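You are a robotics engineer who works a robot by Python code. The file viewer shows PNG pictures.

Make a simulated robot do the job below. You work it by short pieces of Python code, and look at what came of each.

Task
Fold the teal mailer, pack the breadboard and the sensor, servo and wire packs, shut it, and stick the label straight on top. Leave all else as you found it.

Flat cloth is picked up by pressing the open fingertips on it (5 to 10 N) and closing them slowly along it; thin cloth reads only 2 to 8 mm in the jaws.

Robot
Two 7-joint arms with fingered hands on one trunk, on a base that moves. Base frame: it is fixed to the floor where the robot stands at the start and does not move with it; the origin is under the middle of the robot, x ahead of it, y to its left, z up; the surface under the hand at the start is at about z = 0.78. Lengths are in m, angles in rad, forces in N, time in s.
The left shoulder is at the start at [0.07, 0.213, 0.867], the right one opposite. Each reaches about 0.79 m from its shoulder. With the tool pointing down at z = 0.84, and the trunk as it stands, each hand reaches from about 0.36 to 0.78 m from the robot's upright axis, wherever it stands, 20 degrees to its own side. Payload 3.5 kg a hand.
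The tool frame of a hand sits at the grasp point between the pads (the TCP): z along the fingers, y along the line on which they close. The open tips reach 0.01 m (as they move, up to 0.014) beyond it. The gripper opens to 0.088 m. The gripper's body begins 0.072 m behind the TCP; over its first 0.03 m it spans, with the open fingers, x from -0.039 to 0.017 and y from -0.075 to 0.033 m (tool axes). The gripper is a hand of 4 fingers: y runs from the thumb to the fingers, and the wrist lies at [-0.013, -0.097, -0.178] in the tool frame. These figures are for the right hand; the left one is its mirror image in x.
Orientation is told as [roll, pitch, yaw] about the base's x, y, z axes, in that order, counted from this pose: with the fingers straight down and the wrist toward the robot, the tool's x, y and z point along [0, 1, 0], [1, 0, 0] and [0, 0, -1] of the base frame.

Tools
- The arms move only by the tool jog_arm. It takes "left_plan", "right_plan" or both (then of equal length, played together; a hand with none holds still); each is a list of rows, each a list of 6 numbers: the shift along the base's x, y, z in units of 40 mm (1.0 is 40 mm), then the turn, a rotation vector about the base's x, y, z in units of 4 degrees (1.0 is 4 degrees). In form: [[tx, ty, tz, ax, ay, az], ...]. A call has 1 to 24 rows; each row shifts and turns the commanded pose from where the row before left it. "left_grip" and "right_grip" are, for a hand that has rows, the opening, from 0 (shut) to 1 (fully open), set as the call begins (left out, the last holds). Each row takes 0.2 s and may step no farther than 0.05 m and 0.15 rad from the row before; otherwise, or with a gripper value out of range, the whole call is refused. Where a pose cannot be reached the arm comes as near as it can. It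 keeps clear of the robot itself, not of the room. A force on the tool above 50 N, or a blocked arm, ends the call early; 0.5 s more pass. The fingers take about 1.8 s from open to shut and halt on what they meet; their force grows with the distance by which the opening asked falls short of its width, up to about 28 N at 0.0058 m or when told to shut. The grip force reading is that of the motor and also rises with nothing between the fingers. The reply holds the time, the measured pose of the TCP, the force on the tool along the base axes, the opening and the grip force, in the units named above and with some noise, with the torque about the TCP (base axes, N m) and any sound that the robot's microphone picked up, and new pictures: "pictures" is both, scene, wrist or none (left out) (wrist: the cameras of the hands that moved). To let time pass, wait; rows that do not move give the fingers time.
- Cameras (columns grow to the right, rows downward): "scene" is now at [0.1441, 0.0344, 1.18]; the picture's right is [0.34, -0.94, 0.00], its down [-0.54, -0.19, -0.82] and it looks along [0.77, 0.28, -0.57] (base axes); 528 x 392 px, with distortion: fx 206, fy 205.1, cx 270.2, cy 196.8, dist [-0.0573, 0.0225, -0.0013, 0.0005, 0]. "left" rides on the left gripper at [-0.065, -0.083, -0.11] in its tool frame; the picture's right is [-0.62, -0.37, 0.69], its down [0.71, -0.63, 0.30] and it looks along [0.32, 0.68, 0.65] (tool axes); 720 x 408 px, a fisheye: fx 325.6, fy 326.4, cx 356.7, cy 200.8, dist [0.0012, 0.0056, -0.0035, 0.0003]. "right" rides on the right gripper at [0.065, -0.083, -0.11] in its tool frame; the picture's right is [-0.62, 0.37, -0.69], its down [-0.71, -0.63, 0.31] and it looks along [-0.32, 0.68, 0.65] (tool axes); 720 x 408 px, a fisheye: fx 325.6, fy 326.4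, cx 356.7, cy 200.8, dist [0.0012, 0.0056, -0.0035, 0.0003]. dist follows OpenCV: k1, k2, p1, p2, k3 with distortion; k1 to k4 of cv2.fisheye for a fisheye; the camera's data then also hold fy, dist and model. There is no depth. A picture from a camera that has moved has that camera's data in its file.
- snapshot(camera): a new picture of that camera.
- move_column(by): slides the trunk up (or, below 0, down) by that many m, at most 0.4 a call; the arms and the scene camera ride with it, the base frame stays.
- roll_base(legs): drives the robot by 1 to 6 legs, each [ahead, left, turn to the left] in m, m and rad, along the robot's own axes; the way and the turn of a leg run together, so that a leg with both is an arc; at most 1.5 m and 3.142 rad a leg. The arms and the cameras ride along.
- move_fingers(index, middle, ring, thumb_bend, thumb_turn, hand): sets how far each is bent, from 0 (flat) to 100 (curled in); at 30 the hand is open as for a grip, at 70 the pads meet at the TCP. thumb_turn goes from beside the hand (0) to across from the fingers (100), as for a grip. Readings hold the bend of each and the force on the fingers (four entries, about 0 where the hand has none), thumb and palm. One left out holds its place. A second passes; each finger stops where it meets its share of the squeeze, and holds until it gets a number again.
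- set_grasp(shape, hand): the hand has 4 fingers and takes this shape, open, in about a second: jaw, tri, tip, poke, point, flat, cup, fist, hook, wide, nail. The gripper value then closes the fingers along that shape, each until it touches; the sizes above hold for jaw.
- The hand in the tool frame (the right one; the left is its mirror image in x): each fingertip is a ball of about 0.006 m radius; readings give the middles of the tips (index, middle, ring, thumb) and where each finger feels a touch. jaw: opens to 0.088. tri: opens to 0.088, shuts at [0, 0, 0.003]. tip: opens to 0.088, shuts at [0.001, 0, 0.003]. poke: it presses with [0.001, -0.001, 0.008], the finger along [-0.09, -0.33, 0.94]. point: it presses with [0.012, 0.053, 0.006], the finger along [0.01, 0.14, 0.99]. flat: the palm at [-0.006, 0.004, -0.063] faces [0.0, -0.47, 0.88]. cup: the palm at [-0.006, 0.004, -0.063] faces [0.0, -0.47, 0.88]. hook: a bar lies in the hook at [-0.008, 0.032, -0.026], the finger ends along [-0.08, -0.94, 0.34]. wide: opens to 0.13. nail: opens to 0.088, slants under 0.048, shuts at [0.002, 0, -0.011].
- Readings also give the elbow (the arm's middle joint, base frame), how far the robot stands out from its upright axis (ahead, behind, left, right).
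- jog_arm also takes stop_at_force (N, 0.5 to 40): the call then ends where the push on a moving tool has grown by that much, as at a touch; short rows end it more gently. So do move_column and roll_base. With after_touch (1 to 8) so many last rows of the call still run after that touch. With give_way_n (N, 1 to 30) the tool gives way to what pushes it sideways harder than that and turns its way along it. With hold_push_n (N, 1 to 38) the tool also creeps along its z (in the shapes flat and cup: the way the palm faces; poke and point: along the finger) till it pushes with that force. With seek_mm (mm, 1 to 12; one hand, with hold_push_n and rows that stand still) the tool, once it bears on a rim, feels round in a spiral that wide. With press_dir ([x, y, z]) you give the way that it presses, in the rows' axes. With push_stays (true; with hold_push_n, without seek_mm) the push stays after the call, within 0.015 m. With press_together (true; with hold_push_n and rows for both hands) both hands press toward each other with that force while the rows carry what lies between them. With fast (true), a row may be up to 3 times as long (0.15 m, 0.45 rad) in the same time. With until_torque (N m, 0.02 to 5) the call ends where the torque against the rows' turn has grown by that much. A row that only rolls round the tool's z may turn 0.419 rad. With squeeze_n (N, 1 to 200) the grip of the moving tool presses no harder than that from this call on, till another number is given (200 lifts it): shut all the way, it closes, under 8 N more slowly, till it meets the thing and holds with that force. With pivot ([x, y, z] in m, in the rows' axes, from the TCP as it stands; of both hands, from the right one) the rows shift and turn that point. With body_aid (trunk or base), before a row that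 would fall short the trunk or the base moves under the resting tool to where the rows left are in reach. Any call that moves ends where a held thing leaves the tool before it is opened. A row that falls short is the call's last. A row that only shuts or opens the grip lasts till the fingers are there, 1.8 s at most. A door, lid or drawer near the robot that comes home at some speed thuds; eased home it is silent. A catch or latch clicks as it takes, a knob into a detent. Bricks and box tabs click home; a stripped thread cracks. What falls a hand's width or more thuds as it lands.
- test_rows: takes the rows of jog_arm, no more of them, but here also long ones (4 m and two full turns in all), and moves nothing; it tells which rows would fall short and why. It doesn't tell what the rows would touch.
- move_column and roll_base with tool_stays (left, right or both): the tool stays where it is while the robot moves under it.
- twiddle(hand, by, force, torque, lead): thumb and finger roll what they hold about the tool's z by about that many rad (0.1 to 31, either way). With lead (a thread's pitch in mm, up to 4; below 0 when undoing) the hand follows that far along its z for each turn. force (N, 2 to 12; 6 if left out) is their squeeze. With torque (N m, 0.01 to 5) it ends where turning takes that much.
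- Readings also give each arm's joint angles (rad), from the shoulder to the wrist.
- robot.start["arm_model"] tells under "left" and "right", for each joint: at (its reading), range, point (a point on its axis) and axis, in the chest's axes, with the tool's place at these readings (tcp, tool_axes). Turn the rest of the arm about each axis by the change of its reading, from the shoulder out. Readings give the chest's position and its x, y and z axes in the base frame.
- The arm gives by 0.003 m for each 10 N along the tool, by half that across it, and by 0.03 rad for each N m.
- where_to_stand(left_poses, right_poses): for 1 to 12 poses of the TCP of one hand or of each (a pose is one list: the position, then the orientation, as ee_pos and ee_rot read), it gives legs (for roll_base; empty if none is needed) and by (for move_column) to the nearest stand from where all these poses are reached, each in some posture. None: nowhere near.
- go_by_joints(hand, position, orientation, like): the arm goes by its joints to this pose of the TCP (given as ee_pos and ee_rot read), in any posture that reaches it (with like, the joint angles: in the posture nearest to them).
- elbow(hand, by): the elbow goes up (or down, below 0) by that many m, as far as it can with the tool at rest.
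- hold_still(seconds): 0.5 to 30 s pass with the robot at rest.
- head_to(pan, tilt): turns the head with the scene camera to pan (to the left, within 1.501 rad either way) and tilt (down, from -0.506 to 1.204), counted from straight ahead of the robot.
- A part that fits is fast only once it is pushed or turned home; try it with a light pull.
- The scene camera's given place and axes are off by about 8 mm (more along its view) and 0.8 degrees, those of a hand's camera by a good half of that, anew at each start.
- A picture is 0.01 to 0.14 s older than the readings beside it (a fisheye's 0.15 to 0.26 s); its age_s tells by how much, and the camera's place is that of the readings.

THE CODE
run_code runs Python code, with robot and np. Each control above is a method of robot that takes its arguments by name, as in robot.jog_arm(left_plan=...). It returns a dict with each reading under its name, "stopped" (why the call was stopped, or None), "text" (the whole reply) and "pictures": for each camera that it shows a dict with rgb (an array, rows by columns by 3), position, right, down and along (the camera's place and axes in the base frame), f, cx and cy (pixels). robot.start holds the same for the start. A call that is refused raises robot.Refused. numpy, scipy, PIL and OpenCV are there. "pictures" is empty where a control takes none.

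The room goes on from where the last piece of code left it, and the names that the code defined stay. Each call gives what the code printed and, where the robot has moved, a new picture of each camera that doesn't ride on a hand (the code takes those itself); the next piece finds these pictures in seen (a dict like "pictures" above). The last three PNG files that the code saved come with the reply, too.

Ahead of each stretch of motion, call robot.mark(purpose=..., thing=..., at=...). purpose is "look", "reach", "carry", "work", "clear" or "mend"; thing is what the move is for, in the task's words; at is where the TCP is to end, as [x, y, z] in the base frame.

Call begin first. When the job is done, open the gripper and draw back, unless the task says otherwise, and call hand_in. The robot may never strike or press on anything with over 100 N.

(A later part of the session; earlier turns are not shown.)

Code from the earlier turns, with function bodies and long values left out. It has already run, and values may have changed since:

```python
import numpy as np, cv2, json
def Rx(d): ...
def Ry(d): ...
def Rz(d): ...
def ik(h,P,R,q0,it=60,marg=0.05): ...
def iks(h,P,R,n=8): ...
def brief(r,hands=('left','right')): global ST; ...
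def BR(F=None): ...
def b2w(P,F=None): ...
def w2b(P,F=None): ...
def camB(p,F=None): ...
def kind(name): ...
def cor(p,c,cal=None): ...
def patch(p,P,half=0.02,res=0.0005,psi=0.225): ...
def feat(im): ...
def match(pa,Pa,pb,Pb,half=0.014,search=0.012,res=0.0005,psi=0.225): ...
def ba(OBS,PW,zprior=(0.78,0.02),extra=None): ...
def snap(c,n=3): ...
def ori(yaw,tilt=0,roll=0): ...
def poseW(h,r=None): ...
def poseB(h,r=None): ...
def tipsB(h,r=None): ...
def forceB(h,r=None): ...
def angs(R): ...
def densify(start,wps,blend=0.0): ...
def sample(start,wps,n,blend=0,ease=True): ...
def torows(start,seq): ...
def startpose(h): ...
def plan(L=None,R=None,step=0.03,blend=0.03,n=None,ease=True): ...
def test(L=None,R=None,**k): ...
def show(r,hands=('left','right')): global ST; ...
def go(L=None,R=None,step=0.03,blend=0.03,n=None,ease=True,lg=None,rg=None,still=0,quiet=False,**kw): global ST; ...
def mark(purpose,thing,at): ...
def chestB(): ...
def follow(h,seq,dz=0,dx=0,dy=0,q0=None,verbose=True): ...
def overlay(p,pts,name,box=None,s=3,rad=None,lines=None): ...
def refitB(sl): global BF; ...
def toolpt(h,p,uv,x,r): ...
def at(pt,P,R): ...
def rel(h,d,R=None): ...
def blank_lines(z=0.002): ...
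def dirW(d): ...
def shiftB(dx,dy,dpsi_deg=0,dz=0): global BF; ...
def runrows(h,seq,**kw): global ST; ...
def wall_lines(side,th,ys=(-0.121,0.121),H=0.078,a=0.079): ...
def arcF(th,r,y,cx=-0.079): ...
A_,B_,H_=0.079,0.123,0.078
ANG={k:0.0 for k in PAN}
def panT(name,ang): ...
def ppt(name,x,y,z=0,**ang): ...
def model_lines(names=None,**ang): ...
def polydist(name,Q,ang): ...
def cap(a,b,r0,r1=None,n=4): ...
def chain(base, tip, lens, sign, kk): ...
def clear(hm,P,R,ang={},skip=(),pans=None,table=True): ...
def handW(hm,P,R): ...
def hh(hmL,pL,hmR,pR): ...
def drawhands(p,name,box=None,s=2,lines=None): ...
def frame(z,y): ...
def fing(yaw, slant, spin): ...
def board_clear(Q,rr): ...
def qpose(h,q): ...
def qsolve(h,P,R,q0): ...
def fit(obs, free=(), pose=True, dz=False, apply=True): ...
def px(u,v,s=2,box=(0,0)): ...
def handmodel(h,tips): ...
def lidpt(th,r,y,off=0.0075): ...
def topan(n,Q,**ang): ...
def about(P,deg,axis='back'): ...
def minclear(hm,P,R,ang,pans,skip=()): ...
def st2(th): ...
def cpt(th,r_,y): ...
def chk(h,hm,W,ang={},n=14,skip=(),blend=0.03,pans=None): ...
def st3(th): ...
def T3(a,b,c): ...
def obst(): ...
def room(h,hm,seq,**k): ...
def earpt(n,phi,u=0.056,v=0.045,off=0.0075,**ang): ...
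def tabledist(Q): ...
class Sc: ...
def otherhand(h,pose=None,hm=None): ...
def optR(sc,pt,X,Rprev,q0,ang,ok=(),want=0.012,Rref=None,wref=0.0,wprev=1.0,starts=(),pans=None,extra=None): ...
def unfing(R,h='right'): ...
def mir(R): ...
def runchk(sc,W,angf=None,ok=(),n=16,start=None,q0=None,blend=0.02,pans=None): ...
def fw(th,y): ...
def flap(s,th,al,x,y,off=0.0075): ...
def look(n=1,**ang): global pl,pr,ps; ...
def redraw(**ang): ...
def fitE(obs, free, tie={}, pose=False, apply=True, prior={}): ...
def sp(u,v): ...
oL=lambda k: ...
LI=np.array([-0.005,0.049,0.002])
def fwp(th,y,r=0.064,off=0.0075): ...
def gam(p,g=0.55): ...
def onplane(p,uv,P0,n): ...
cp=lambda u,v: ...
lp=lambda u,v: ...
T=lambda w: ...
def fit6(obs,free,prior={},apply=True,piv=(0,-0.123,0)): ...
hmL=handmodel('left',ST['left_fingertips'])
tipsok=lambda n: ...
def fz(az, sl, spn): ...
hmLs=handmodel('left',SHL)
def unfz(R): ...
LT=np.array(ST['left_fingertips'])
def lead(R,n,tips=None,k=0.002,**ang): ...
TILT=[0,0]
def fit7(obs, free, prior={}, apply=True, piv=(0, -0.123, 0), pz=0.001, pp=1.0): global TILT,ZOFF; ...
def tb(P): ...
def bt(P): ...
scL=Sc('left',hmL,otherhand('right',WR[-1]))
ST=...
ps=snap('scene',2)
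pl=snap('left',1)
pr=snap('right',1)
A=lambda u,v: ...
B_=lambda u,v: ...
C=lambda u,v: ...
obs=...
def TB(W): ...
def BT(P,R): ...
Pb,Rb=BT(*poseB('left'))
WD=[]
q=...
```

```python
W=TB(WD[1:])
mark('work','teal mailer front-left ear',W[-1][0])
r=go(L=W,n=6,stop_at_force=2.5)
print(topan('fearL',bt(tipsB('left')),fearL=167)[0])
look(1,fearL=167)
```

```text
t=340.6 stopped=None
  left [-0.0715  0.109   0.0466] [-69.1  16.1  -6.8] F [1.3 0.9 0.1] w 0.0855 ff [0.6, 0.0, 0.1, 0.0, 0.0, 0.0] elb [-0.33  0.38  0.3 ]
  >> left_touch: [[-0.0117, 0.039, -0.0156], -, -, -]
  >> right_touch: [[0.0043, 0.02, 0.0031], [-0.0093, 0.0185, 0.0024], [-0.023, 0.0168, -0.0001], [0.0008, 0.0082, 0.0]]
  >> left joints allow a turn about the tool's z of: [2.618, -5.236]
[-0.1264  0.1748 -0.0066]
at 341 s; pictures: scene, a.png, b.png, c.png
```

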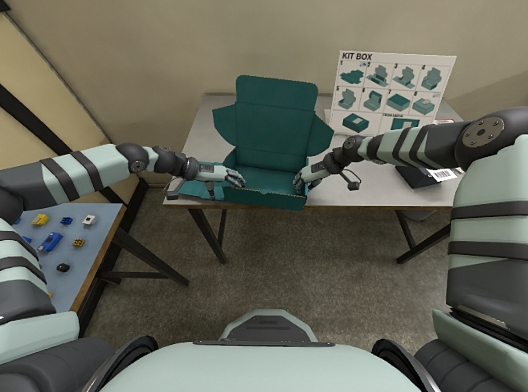

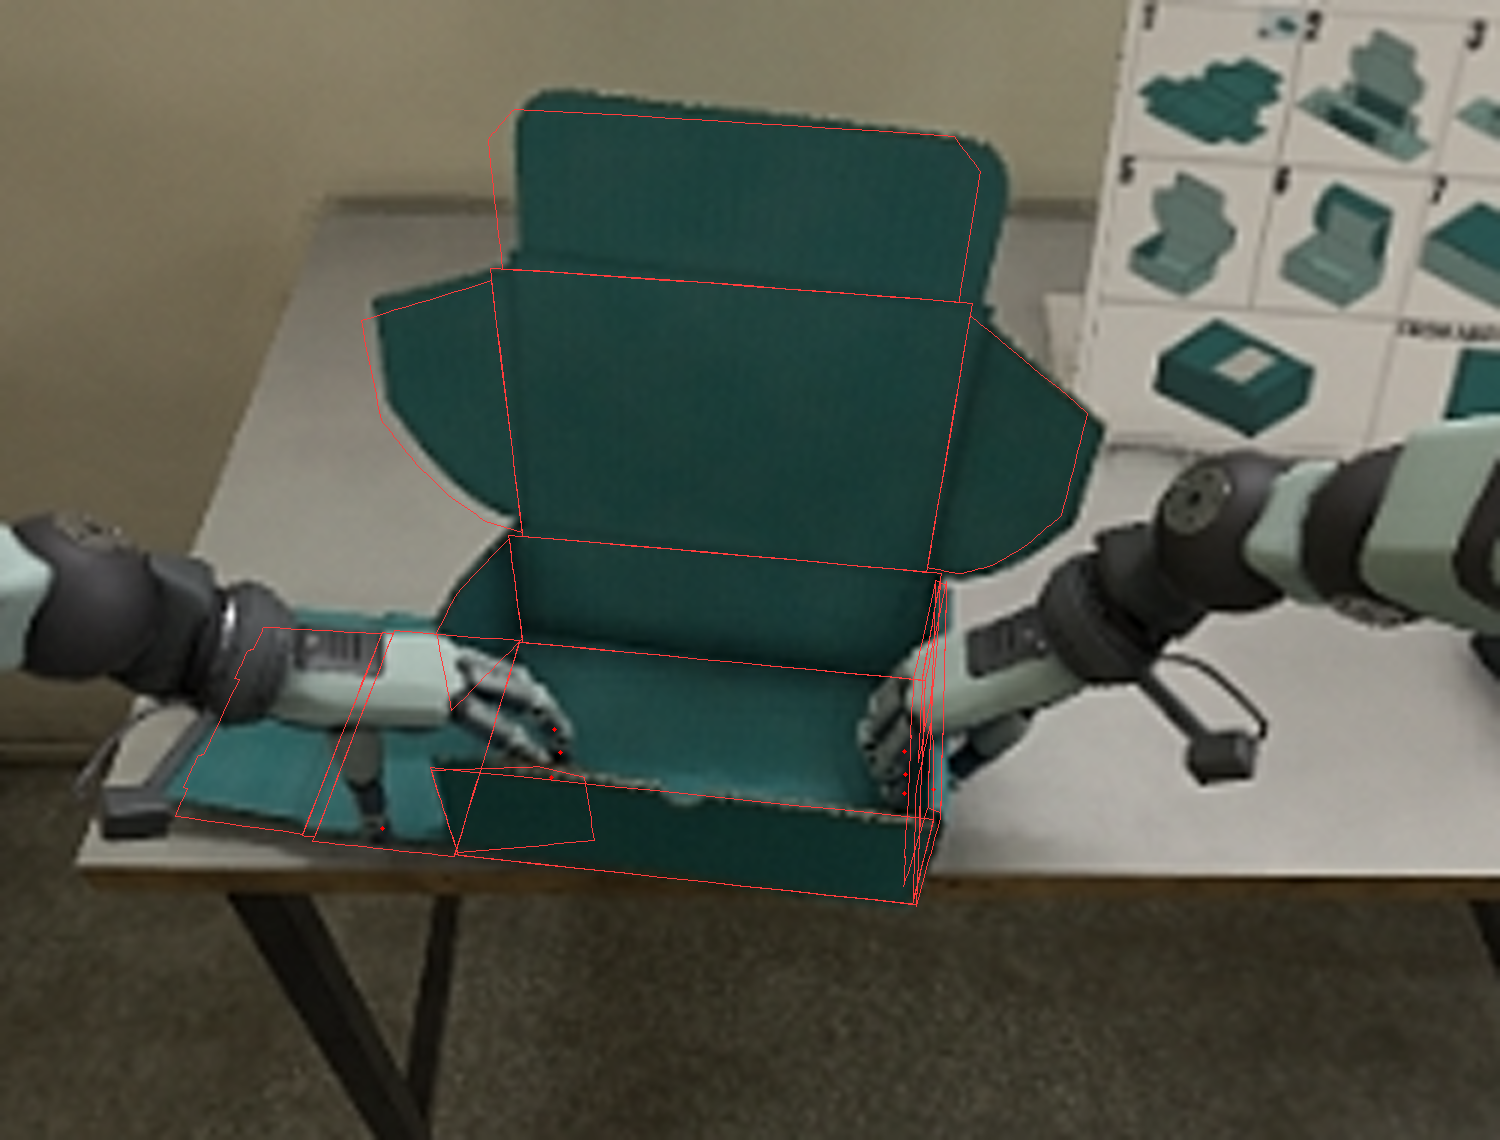

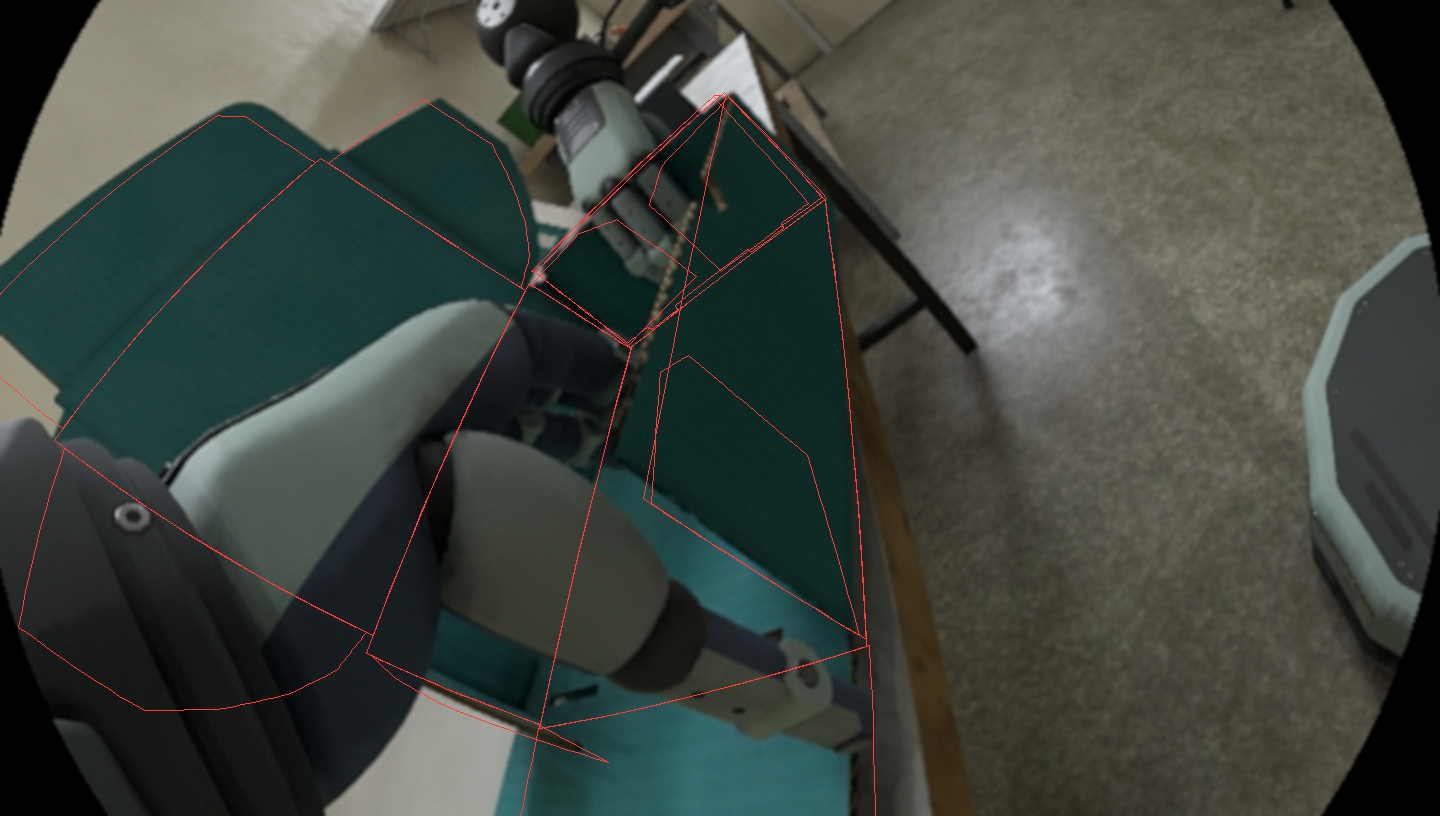

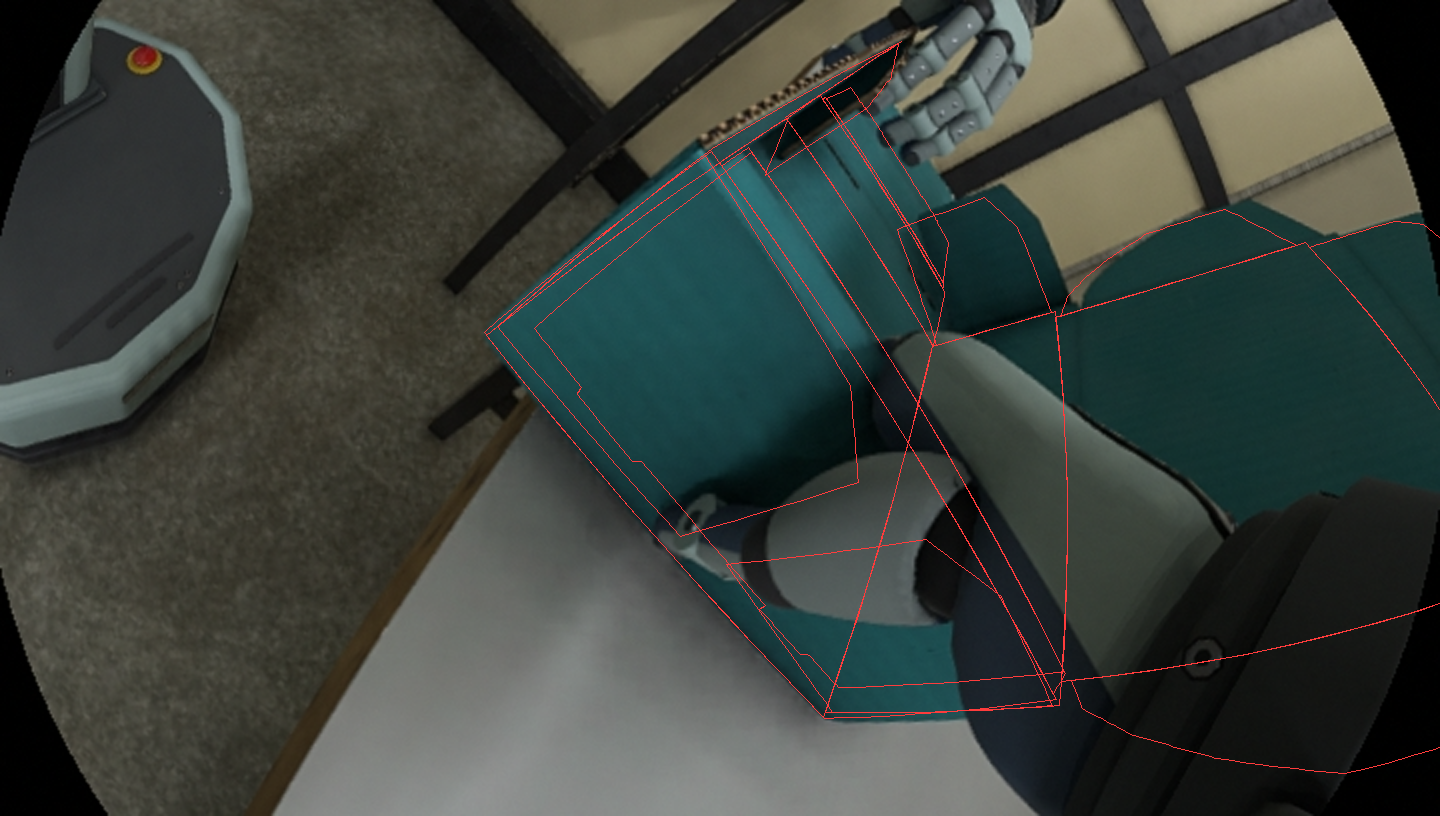

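```python
def mlines(**ang): return [(b2w(tb(w2b(a))),b2w(tb(w2b(b)))) for a,b in model_lines(**ang)]
def redraw(**ang):
    T=[b2w(t) for h in ('left','right') for t in tipsB(h)]; Ls=mlines(**ang)
    overlay(gam(ps,0.8),T,'a.png',box=(150,60,400,250),s=6,lines=Ls); overlay(gam(pl,0.65),[],'b.png',s=2,lines=Ls); overlay(gam(pr,0.65),[],'c.png',s=2,lines=Ls)
r=go(L=[rel('left',[-0.007,-0.001,0])],n=3,stop_at_force=2.0)
print(topan('fearL',bt(tipsB('left')),fearL=174)[0])
look(1,fearL=174)
```

```text
t=341.7 stopped=None
  left [-0.0805  0.1061  0.0476] [-69.   16.   -6.8] F [2.4 0.6 0. ] w 0.0853 ff [1.5, 0.1, 0.0, 0.0, 0.0, 0.1] elb [-0.34  0.38  0.31]
  >> left_touch: [[-0.011, 0.0399, -0.0141], -, -, -]
  >> right_touch: [[0.0052, 0.0185, 0.0026], [-0.009, 0.0178, 0.0028], [-0.0231, 0.0167, -0.0003], [0.0007, 0.0091, -0.0002]]
  >> left joints allow a turn about the tool's z of: [2.618, -5.061]
[-0.1278  0.1741 -0.0055]
at 342 s; pictures: scene, a.png, b.png, c.png
```

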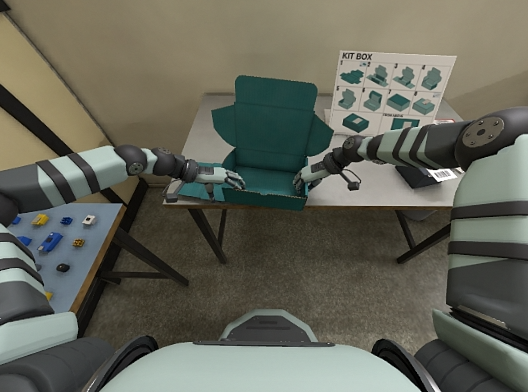

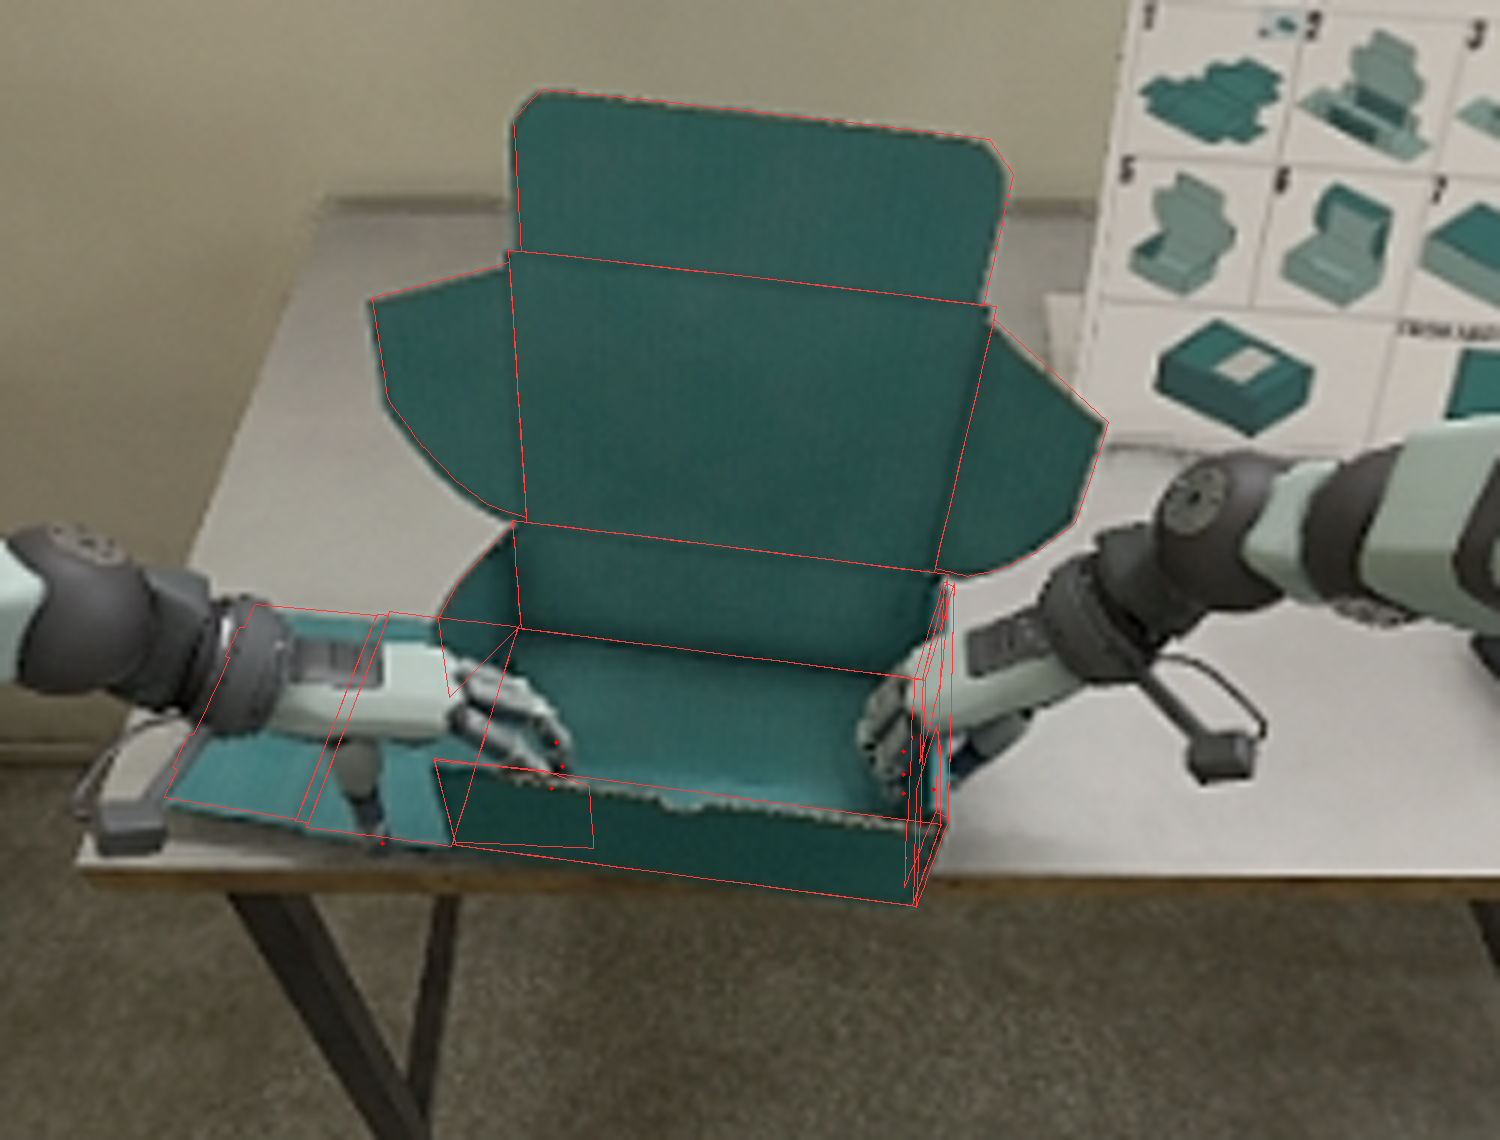

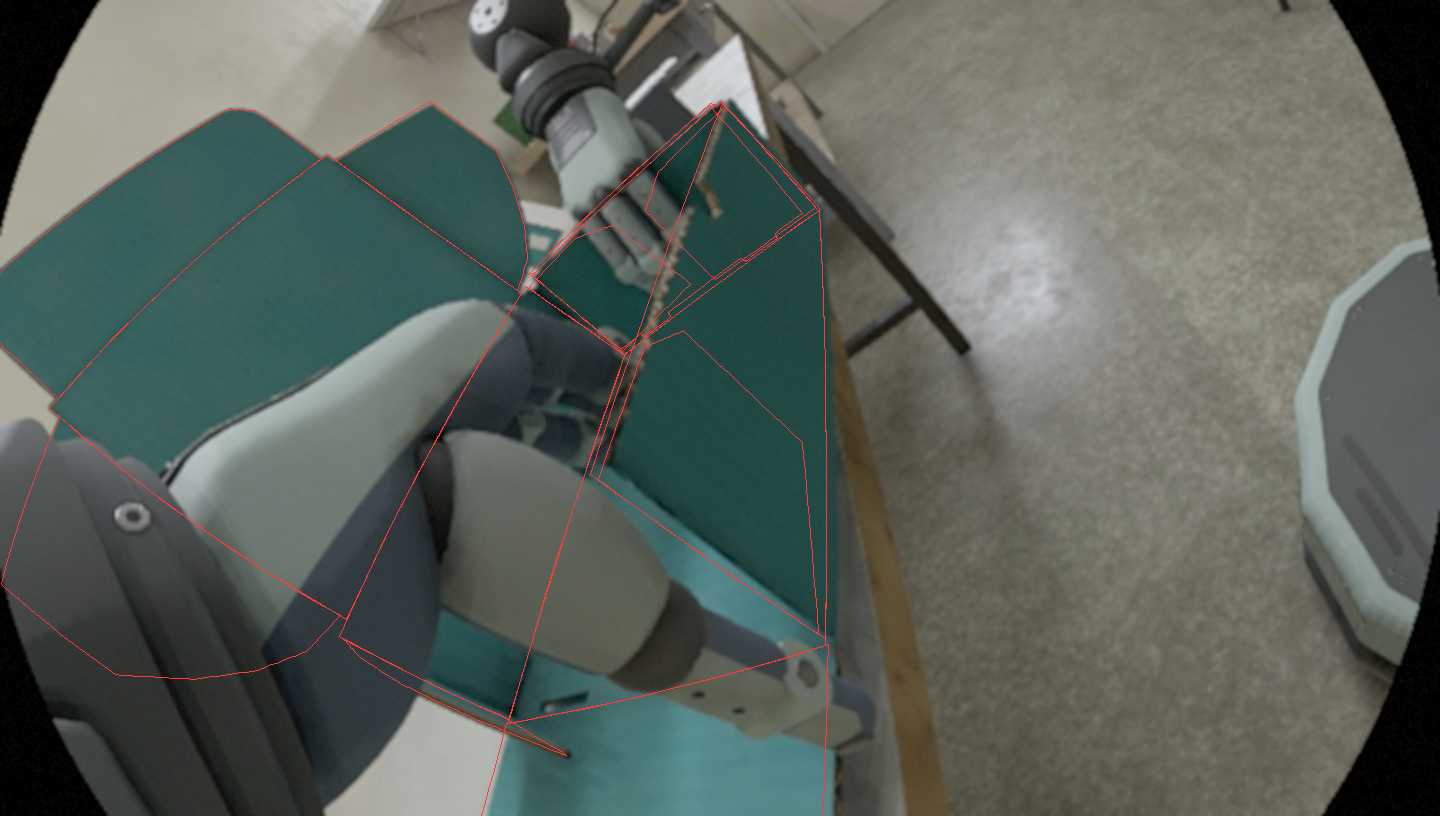

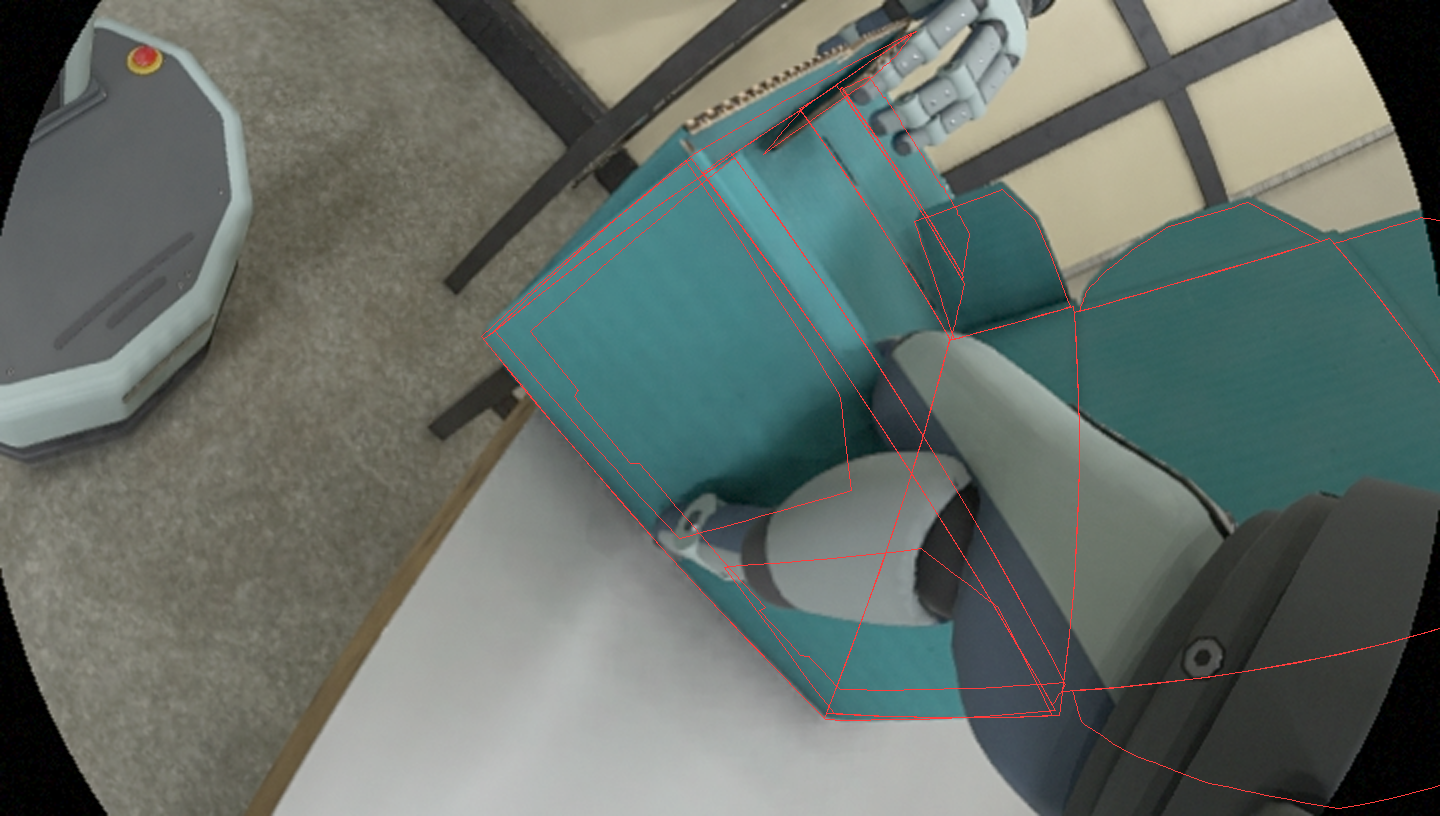

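```python
ANG.update(front=85.5,fearL=83)
q=np.array(ST['left_joint angles']); WE=[]
for phi,u,o in ((150,0.056,(-93,70,21)),(128,0.06,(-92,71,14)),(110,0.067,(-90,72,7))):
    R=fz(*o); X=earpt('fearL',phi,u=u,v=0.05,off=0.0075); P,R=at(LI,X,R); WE.append((P,R))
    q,e,mg,D=scL.ev(P,R,q,dict(fearL=phi),tipsok('fearL')); print(phi,P,mg.min().round(2),scL.worst(D,4),(P+R@LT[3]).round(3))
Rp=ori(-87,15,-3)
WE.append((np.array([0.012,0.146,0.038]),Rp))
for P,R in WE[-1:]+[(np.array([0.026,0.13,0.037]),Rp)]:
    q,e,mg,D=scL.ev(P,R,q,{}); print(P,mg.min().round(2),scL.worst(D,5),(P+LT@R.T).round(3))
scL.sethm(hmLs); q,e,mg,D=scL.ev(np.array([0.026,0.121,0.037]),Rp,q,dict(bearL=90,fearL=90),pans=['lid','wingL','back','fearL','outL']); print(scL.worst(D,5)); scL.sethm(hmL)
print(topan('bearL',np.array([0.026,0.121,0.037]),bearL=90),Rp.round(2),Rx(3).round(3),Ry(3).round(3))
```

```text
150 [-0.059   0.1222  0.0382] 1.02 [(1.7, 'fearL', 'idx'), (14.4, 'outL', 'thumbtip'), (15.6, 'table', 'thumbtip'), (28.8, 'front', 'idxtip')] [-0.074  0.166  0.021]
128 [-0.0366  0.1369  0.0399] 1.08 [(1.9, 'fearL', 'idx'), (16.5, 'outL', 'thumbtip'), (17.5, 'table', 'thumbtip'), (23.3, 'brL', 'thumbtip')] [-0.047  0.183  0.023]
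110 [-0.0186  0.1526  0.0417] 0.95 [(1.7, 'fearL', 'idx'), (18.8, 'outL', 'thumbtip'), (19.0, 'brL', 'thumbtip'), (19.7, 'table', 'thumbtip')] [-0.024  0.199  0.025]
[0.012 0.146 0.038] 0.73 [(17.5, 'outL', 'thumbtip'), (18.4, 'table', 'thumbtip'), (18.9, 'brL', 'thumbtip'), (20.0, 'bearL', 'ring'), (21.8, 'inL', 'thumbtip')] [[0.009 0.1   0.047]
 [0.023 0.097 0.048]
 [0.038 0.099 0.05 ]
 [0.01  0.194 0.024]]
[0.026 0.13  0.037] 0.6 [(16.4, 'outL', 'thumbtip'), (17.4, 'table', 'thumbtip'), (20.8, 'wingL', 'palm'), (23.4, 'lid', 'palm'), (23.6, 'bearL', 'palm')] [[0.023 0.084 0.046]
 [0.037 0.081 0.047]
 [0.052 0.083 0.049]
 [0.024 0.178 0.023]]
[(21.0, 'wingL', 'palm'), (22.1, 'lid', 'palm'), (23.7, 'fearL', 'idxtip'), (24.9, 'back', 'ring'), (25.3, 'outL', 'thumbtip')]
[0.1097 0.1779 0.    ] [[ 1.    0.05 -0.04]
 [ 0.04 -0.96 -0.26]
 [-0.05  0.26 -0.96]] [[ 1.     0.     0.   ]
 [ 0.     0.999 -0.052]
 [ 0.     0.052  0.999]] [[ 0.999  0.     0.052]
 [ 0.     1.     0.   ]
 [-0.052  0.     0.999]]
at 342 s; pictures: none, as the robot has not moved
```

```python
Pp=np.array([0.026,0.131,0.037])
mark('reach','teal mailer back-left ear',Pp)
r=go(L=TB(WE[:3]),step=0.016,blend=0.015,quiet=True)
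P0,R0_=startpose('right'); pv=np.array([0,-0.124,-0.002])
WR=[(pv+Rx(-2.6)@(P0-pv),Rx(-2.6)@R0_)]
r=go(L=[(WE[3][0]+[0,0,0.006],Rp),(Pp,Rp)],R=WR,n=6,blend=0.015,lg=0.5)
TILT=[0,-0.5]
look(1)
```

```text
t=345.0 stopped=None
  left [0.0251 0.1287 0.0368] [-86.9  15.2  -2.8] F [-0.2  0.9  0.4] w 0.0407 ff [0.0, 0.1, 0.0, 0.1, 0.0, 0.0] elb [-0.24  0.27  0.28]
  right [-0.012 -0.132  0.016] [94.1 -1.  -0.3] F [-0.1  0.6 19.1] w 0.0095 ff [12.0, 7.0, 3.2, 0.0, 25.3, 14.6] elb [-0.19 -0.32  0.39]
  >> right_touch: [[0.0054, 0.0192, 0.0029], [-0.0091, 0.0182, 0.0035], [-0.0229, 0.0172, 0.0], [0.0008, 0.0087, 0.0004]]
  >> left joints allow a turn about the tool's z of: [0.175, -2.967]
  >> right joints allow a turn about the tool's z of: [3.142, -2.793]
at 345 s; pictures: scene, a.png, b.png, c.png
```

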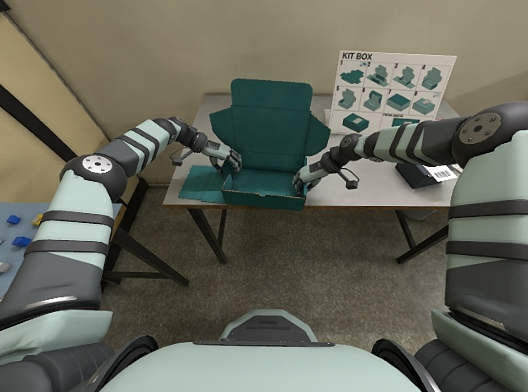

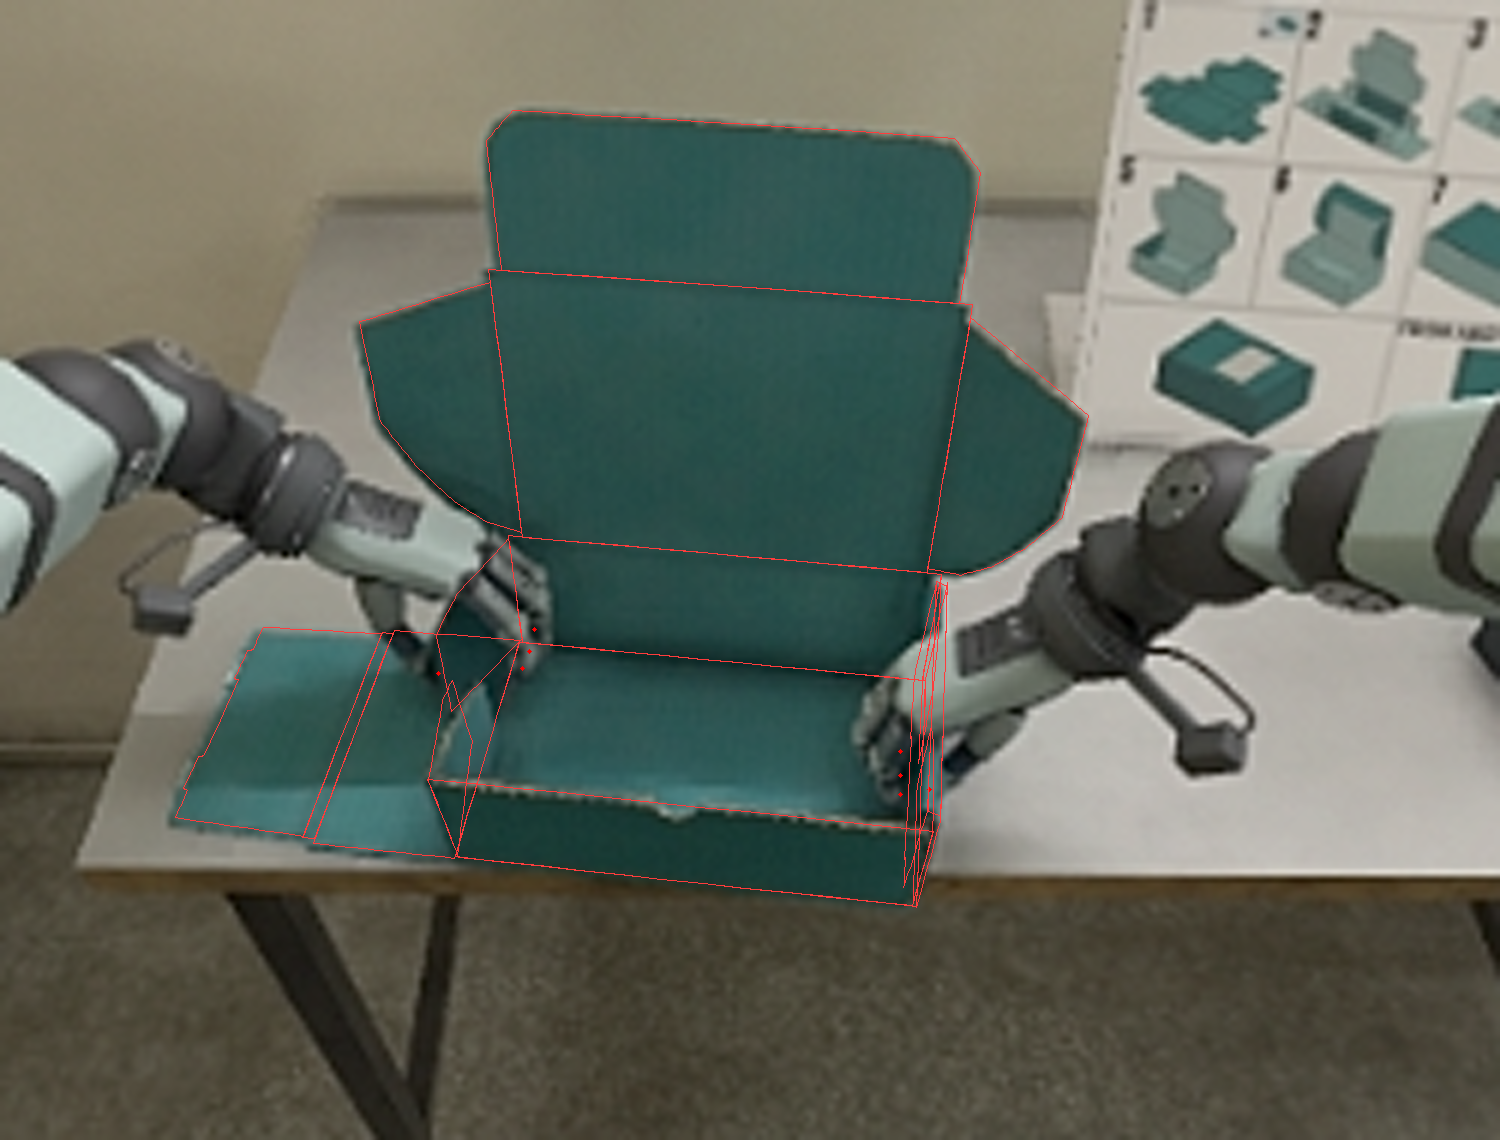

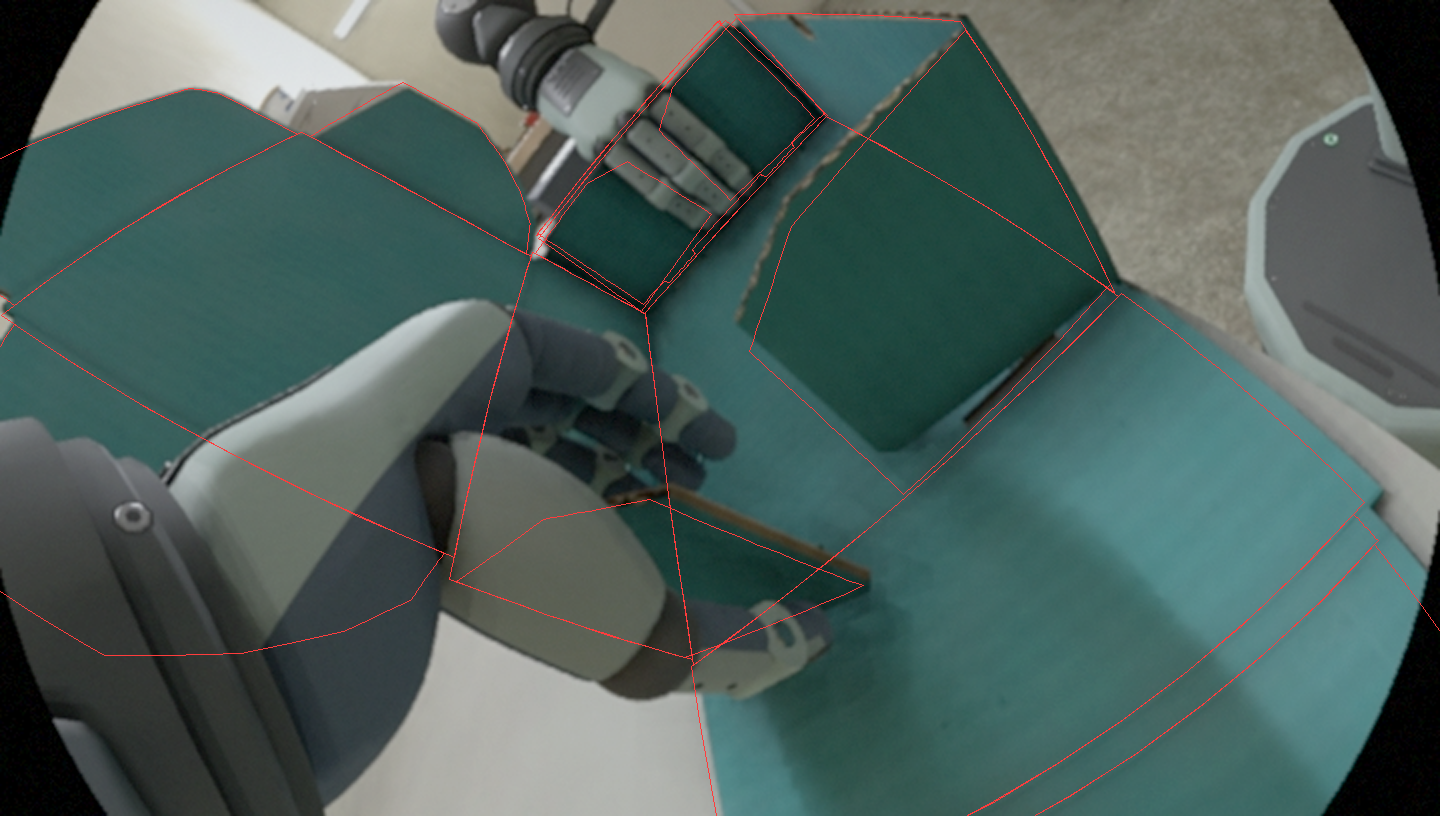

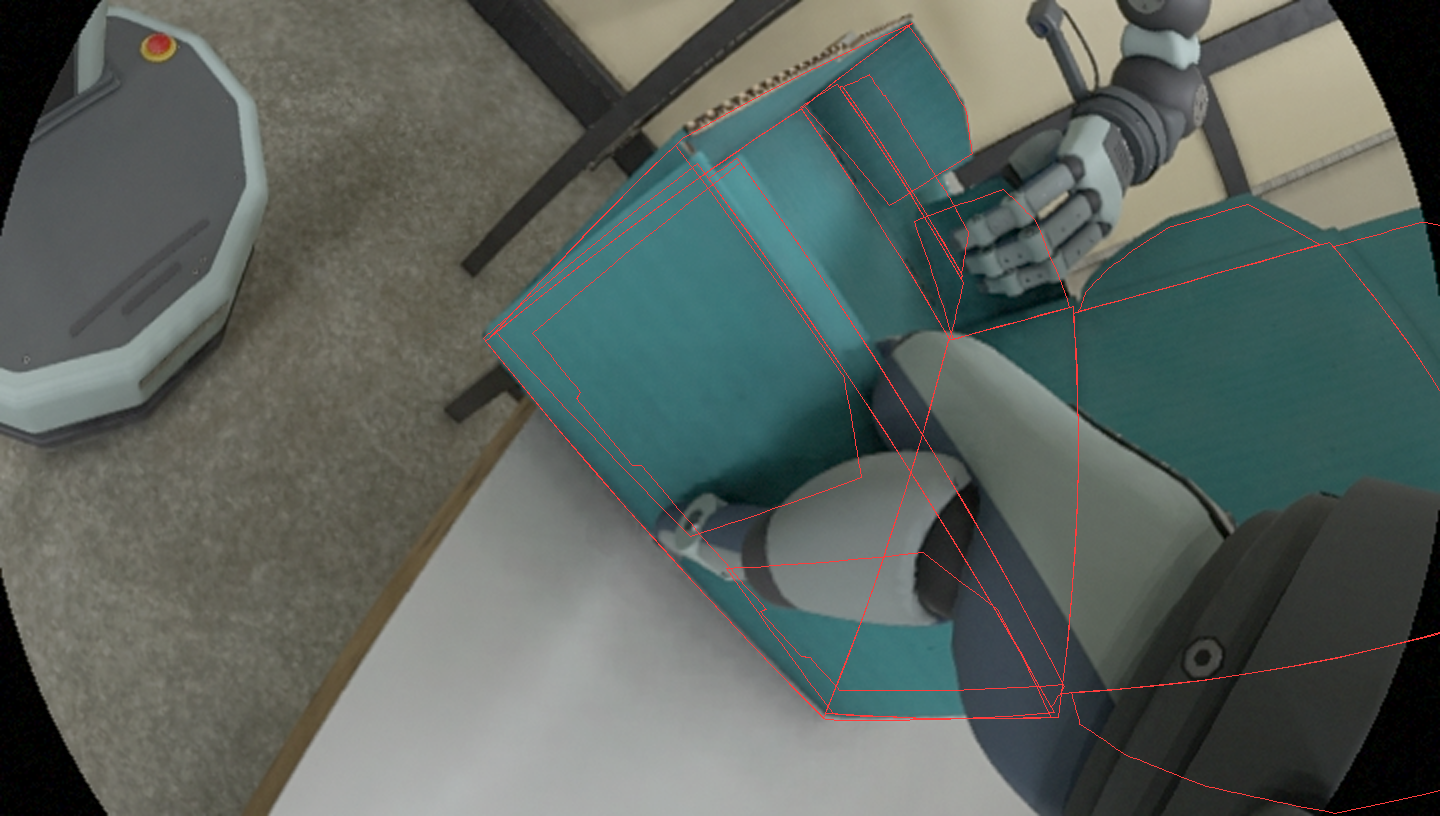

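```python
Pp=np.array([0.026,0.123,0.037])
r=go(L=[(Pp,Rp)],n=3,lg=0.0,squeeze_n=200,still=5)
print(tipsB('left'))
hv=np.array([0.079,0,0.0])
W=[(hv+Ry(-a)@(Pp-hv),Ry(-a)@Rp) for a in (3,6,8)]
print([w[0] for w in W])
mark('work','teal mailer back wall',W[-1][0])
r=go(L=W,n=8,ease=False,stop_at_force=18)
print(forceB('right'),r['right_width'],r['right_finger forces'])
look(1,bearL=90,back=90,fearL=89)
```

```text
t=347.7 stopped=None
  left [0.0249 0.1189 0.0371] [-87.1  15.   -2.7] F [-0.8 -1.3  0.3] w 0.0 ff [16.3, 7.7, 5.3, 0.1, 27.8, 0.0] elb [-0.24  0.27  0.28]
  >> left_touch: [[-0.0056, 0.0, 0.0028], [0.0068, 0.0007, 0.0021], [0.0231, 0.0015, 0.0002], [0.0006, -0.0033, 0.0029]]
  >> right_touch: [[0.005, 0.0192, 0.0029], [-0.0098, 0.0177, 0.0026], [-0.0231, 0.0175, 0.0002], [0.0016, 0.0101, 0.0002]]
  >> left joints allow a turn about the tool's z of: [0.175, -2.967]
[[0.0194 0.1145 0.0361]
 [0.0316 0.1147 0.0352]
 [0.0484 0.1147 0.0365]
 [0.0245 0.1254 0.0327]]
[array([0.0241, 0.123 , 0.0342]), array([0.0224, 0.123 , 0.0313]), array([0.0214, 0.123 , 0.0293])]
t=349.8 stopped=None
  left [0.0195 0.1204 0.031 ] [-89.1  15.4   5.3] F [ 0.1 -1.1  1.6] w 0.0 ff [16.6, 7.5, 5.5, 0.0, 28.5, 0.0] elb [-0.26  0.3   0.29]
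  >> left_touch: [[-0.0048, 0.0001, 0.003], [0.0076, 0.0002, 0.0021], [0.0223, 0.0004, -0.0001], [-0.0009, -0.0031, 0.0028]]
  >> right_touch: [[0.0055, 0.0189, 0.0029], [-0.009, 0.0182, 0.003], [-0.0232, 0.0177, 0.0], [0.0011, 0.0093, 0.0002]]
  >> left joints allow a turn about the tool's z of: [0.524, -3.142]
[ 0.6901  1.736  19.9   ] 0.0095 [11.2, 6.8, 3.4, 0.0, 25.7, 15.2]
at 350 s; pictures: scene, a.png, b.png, c.png
```

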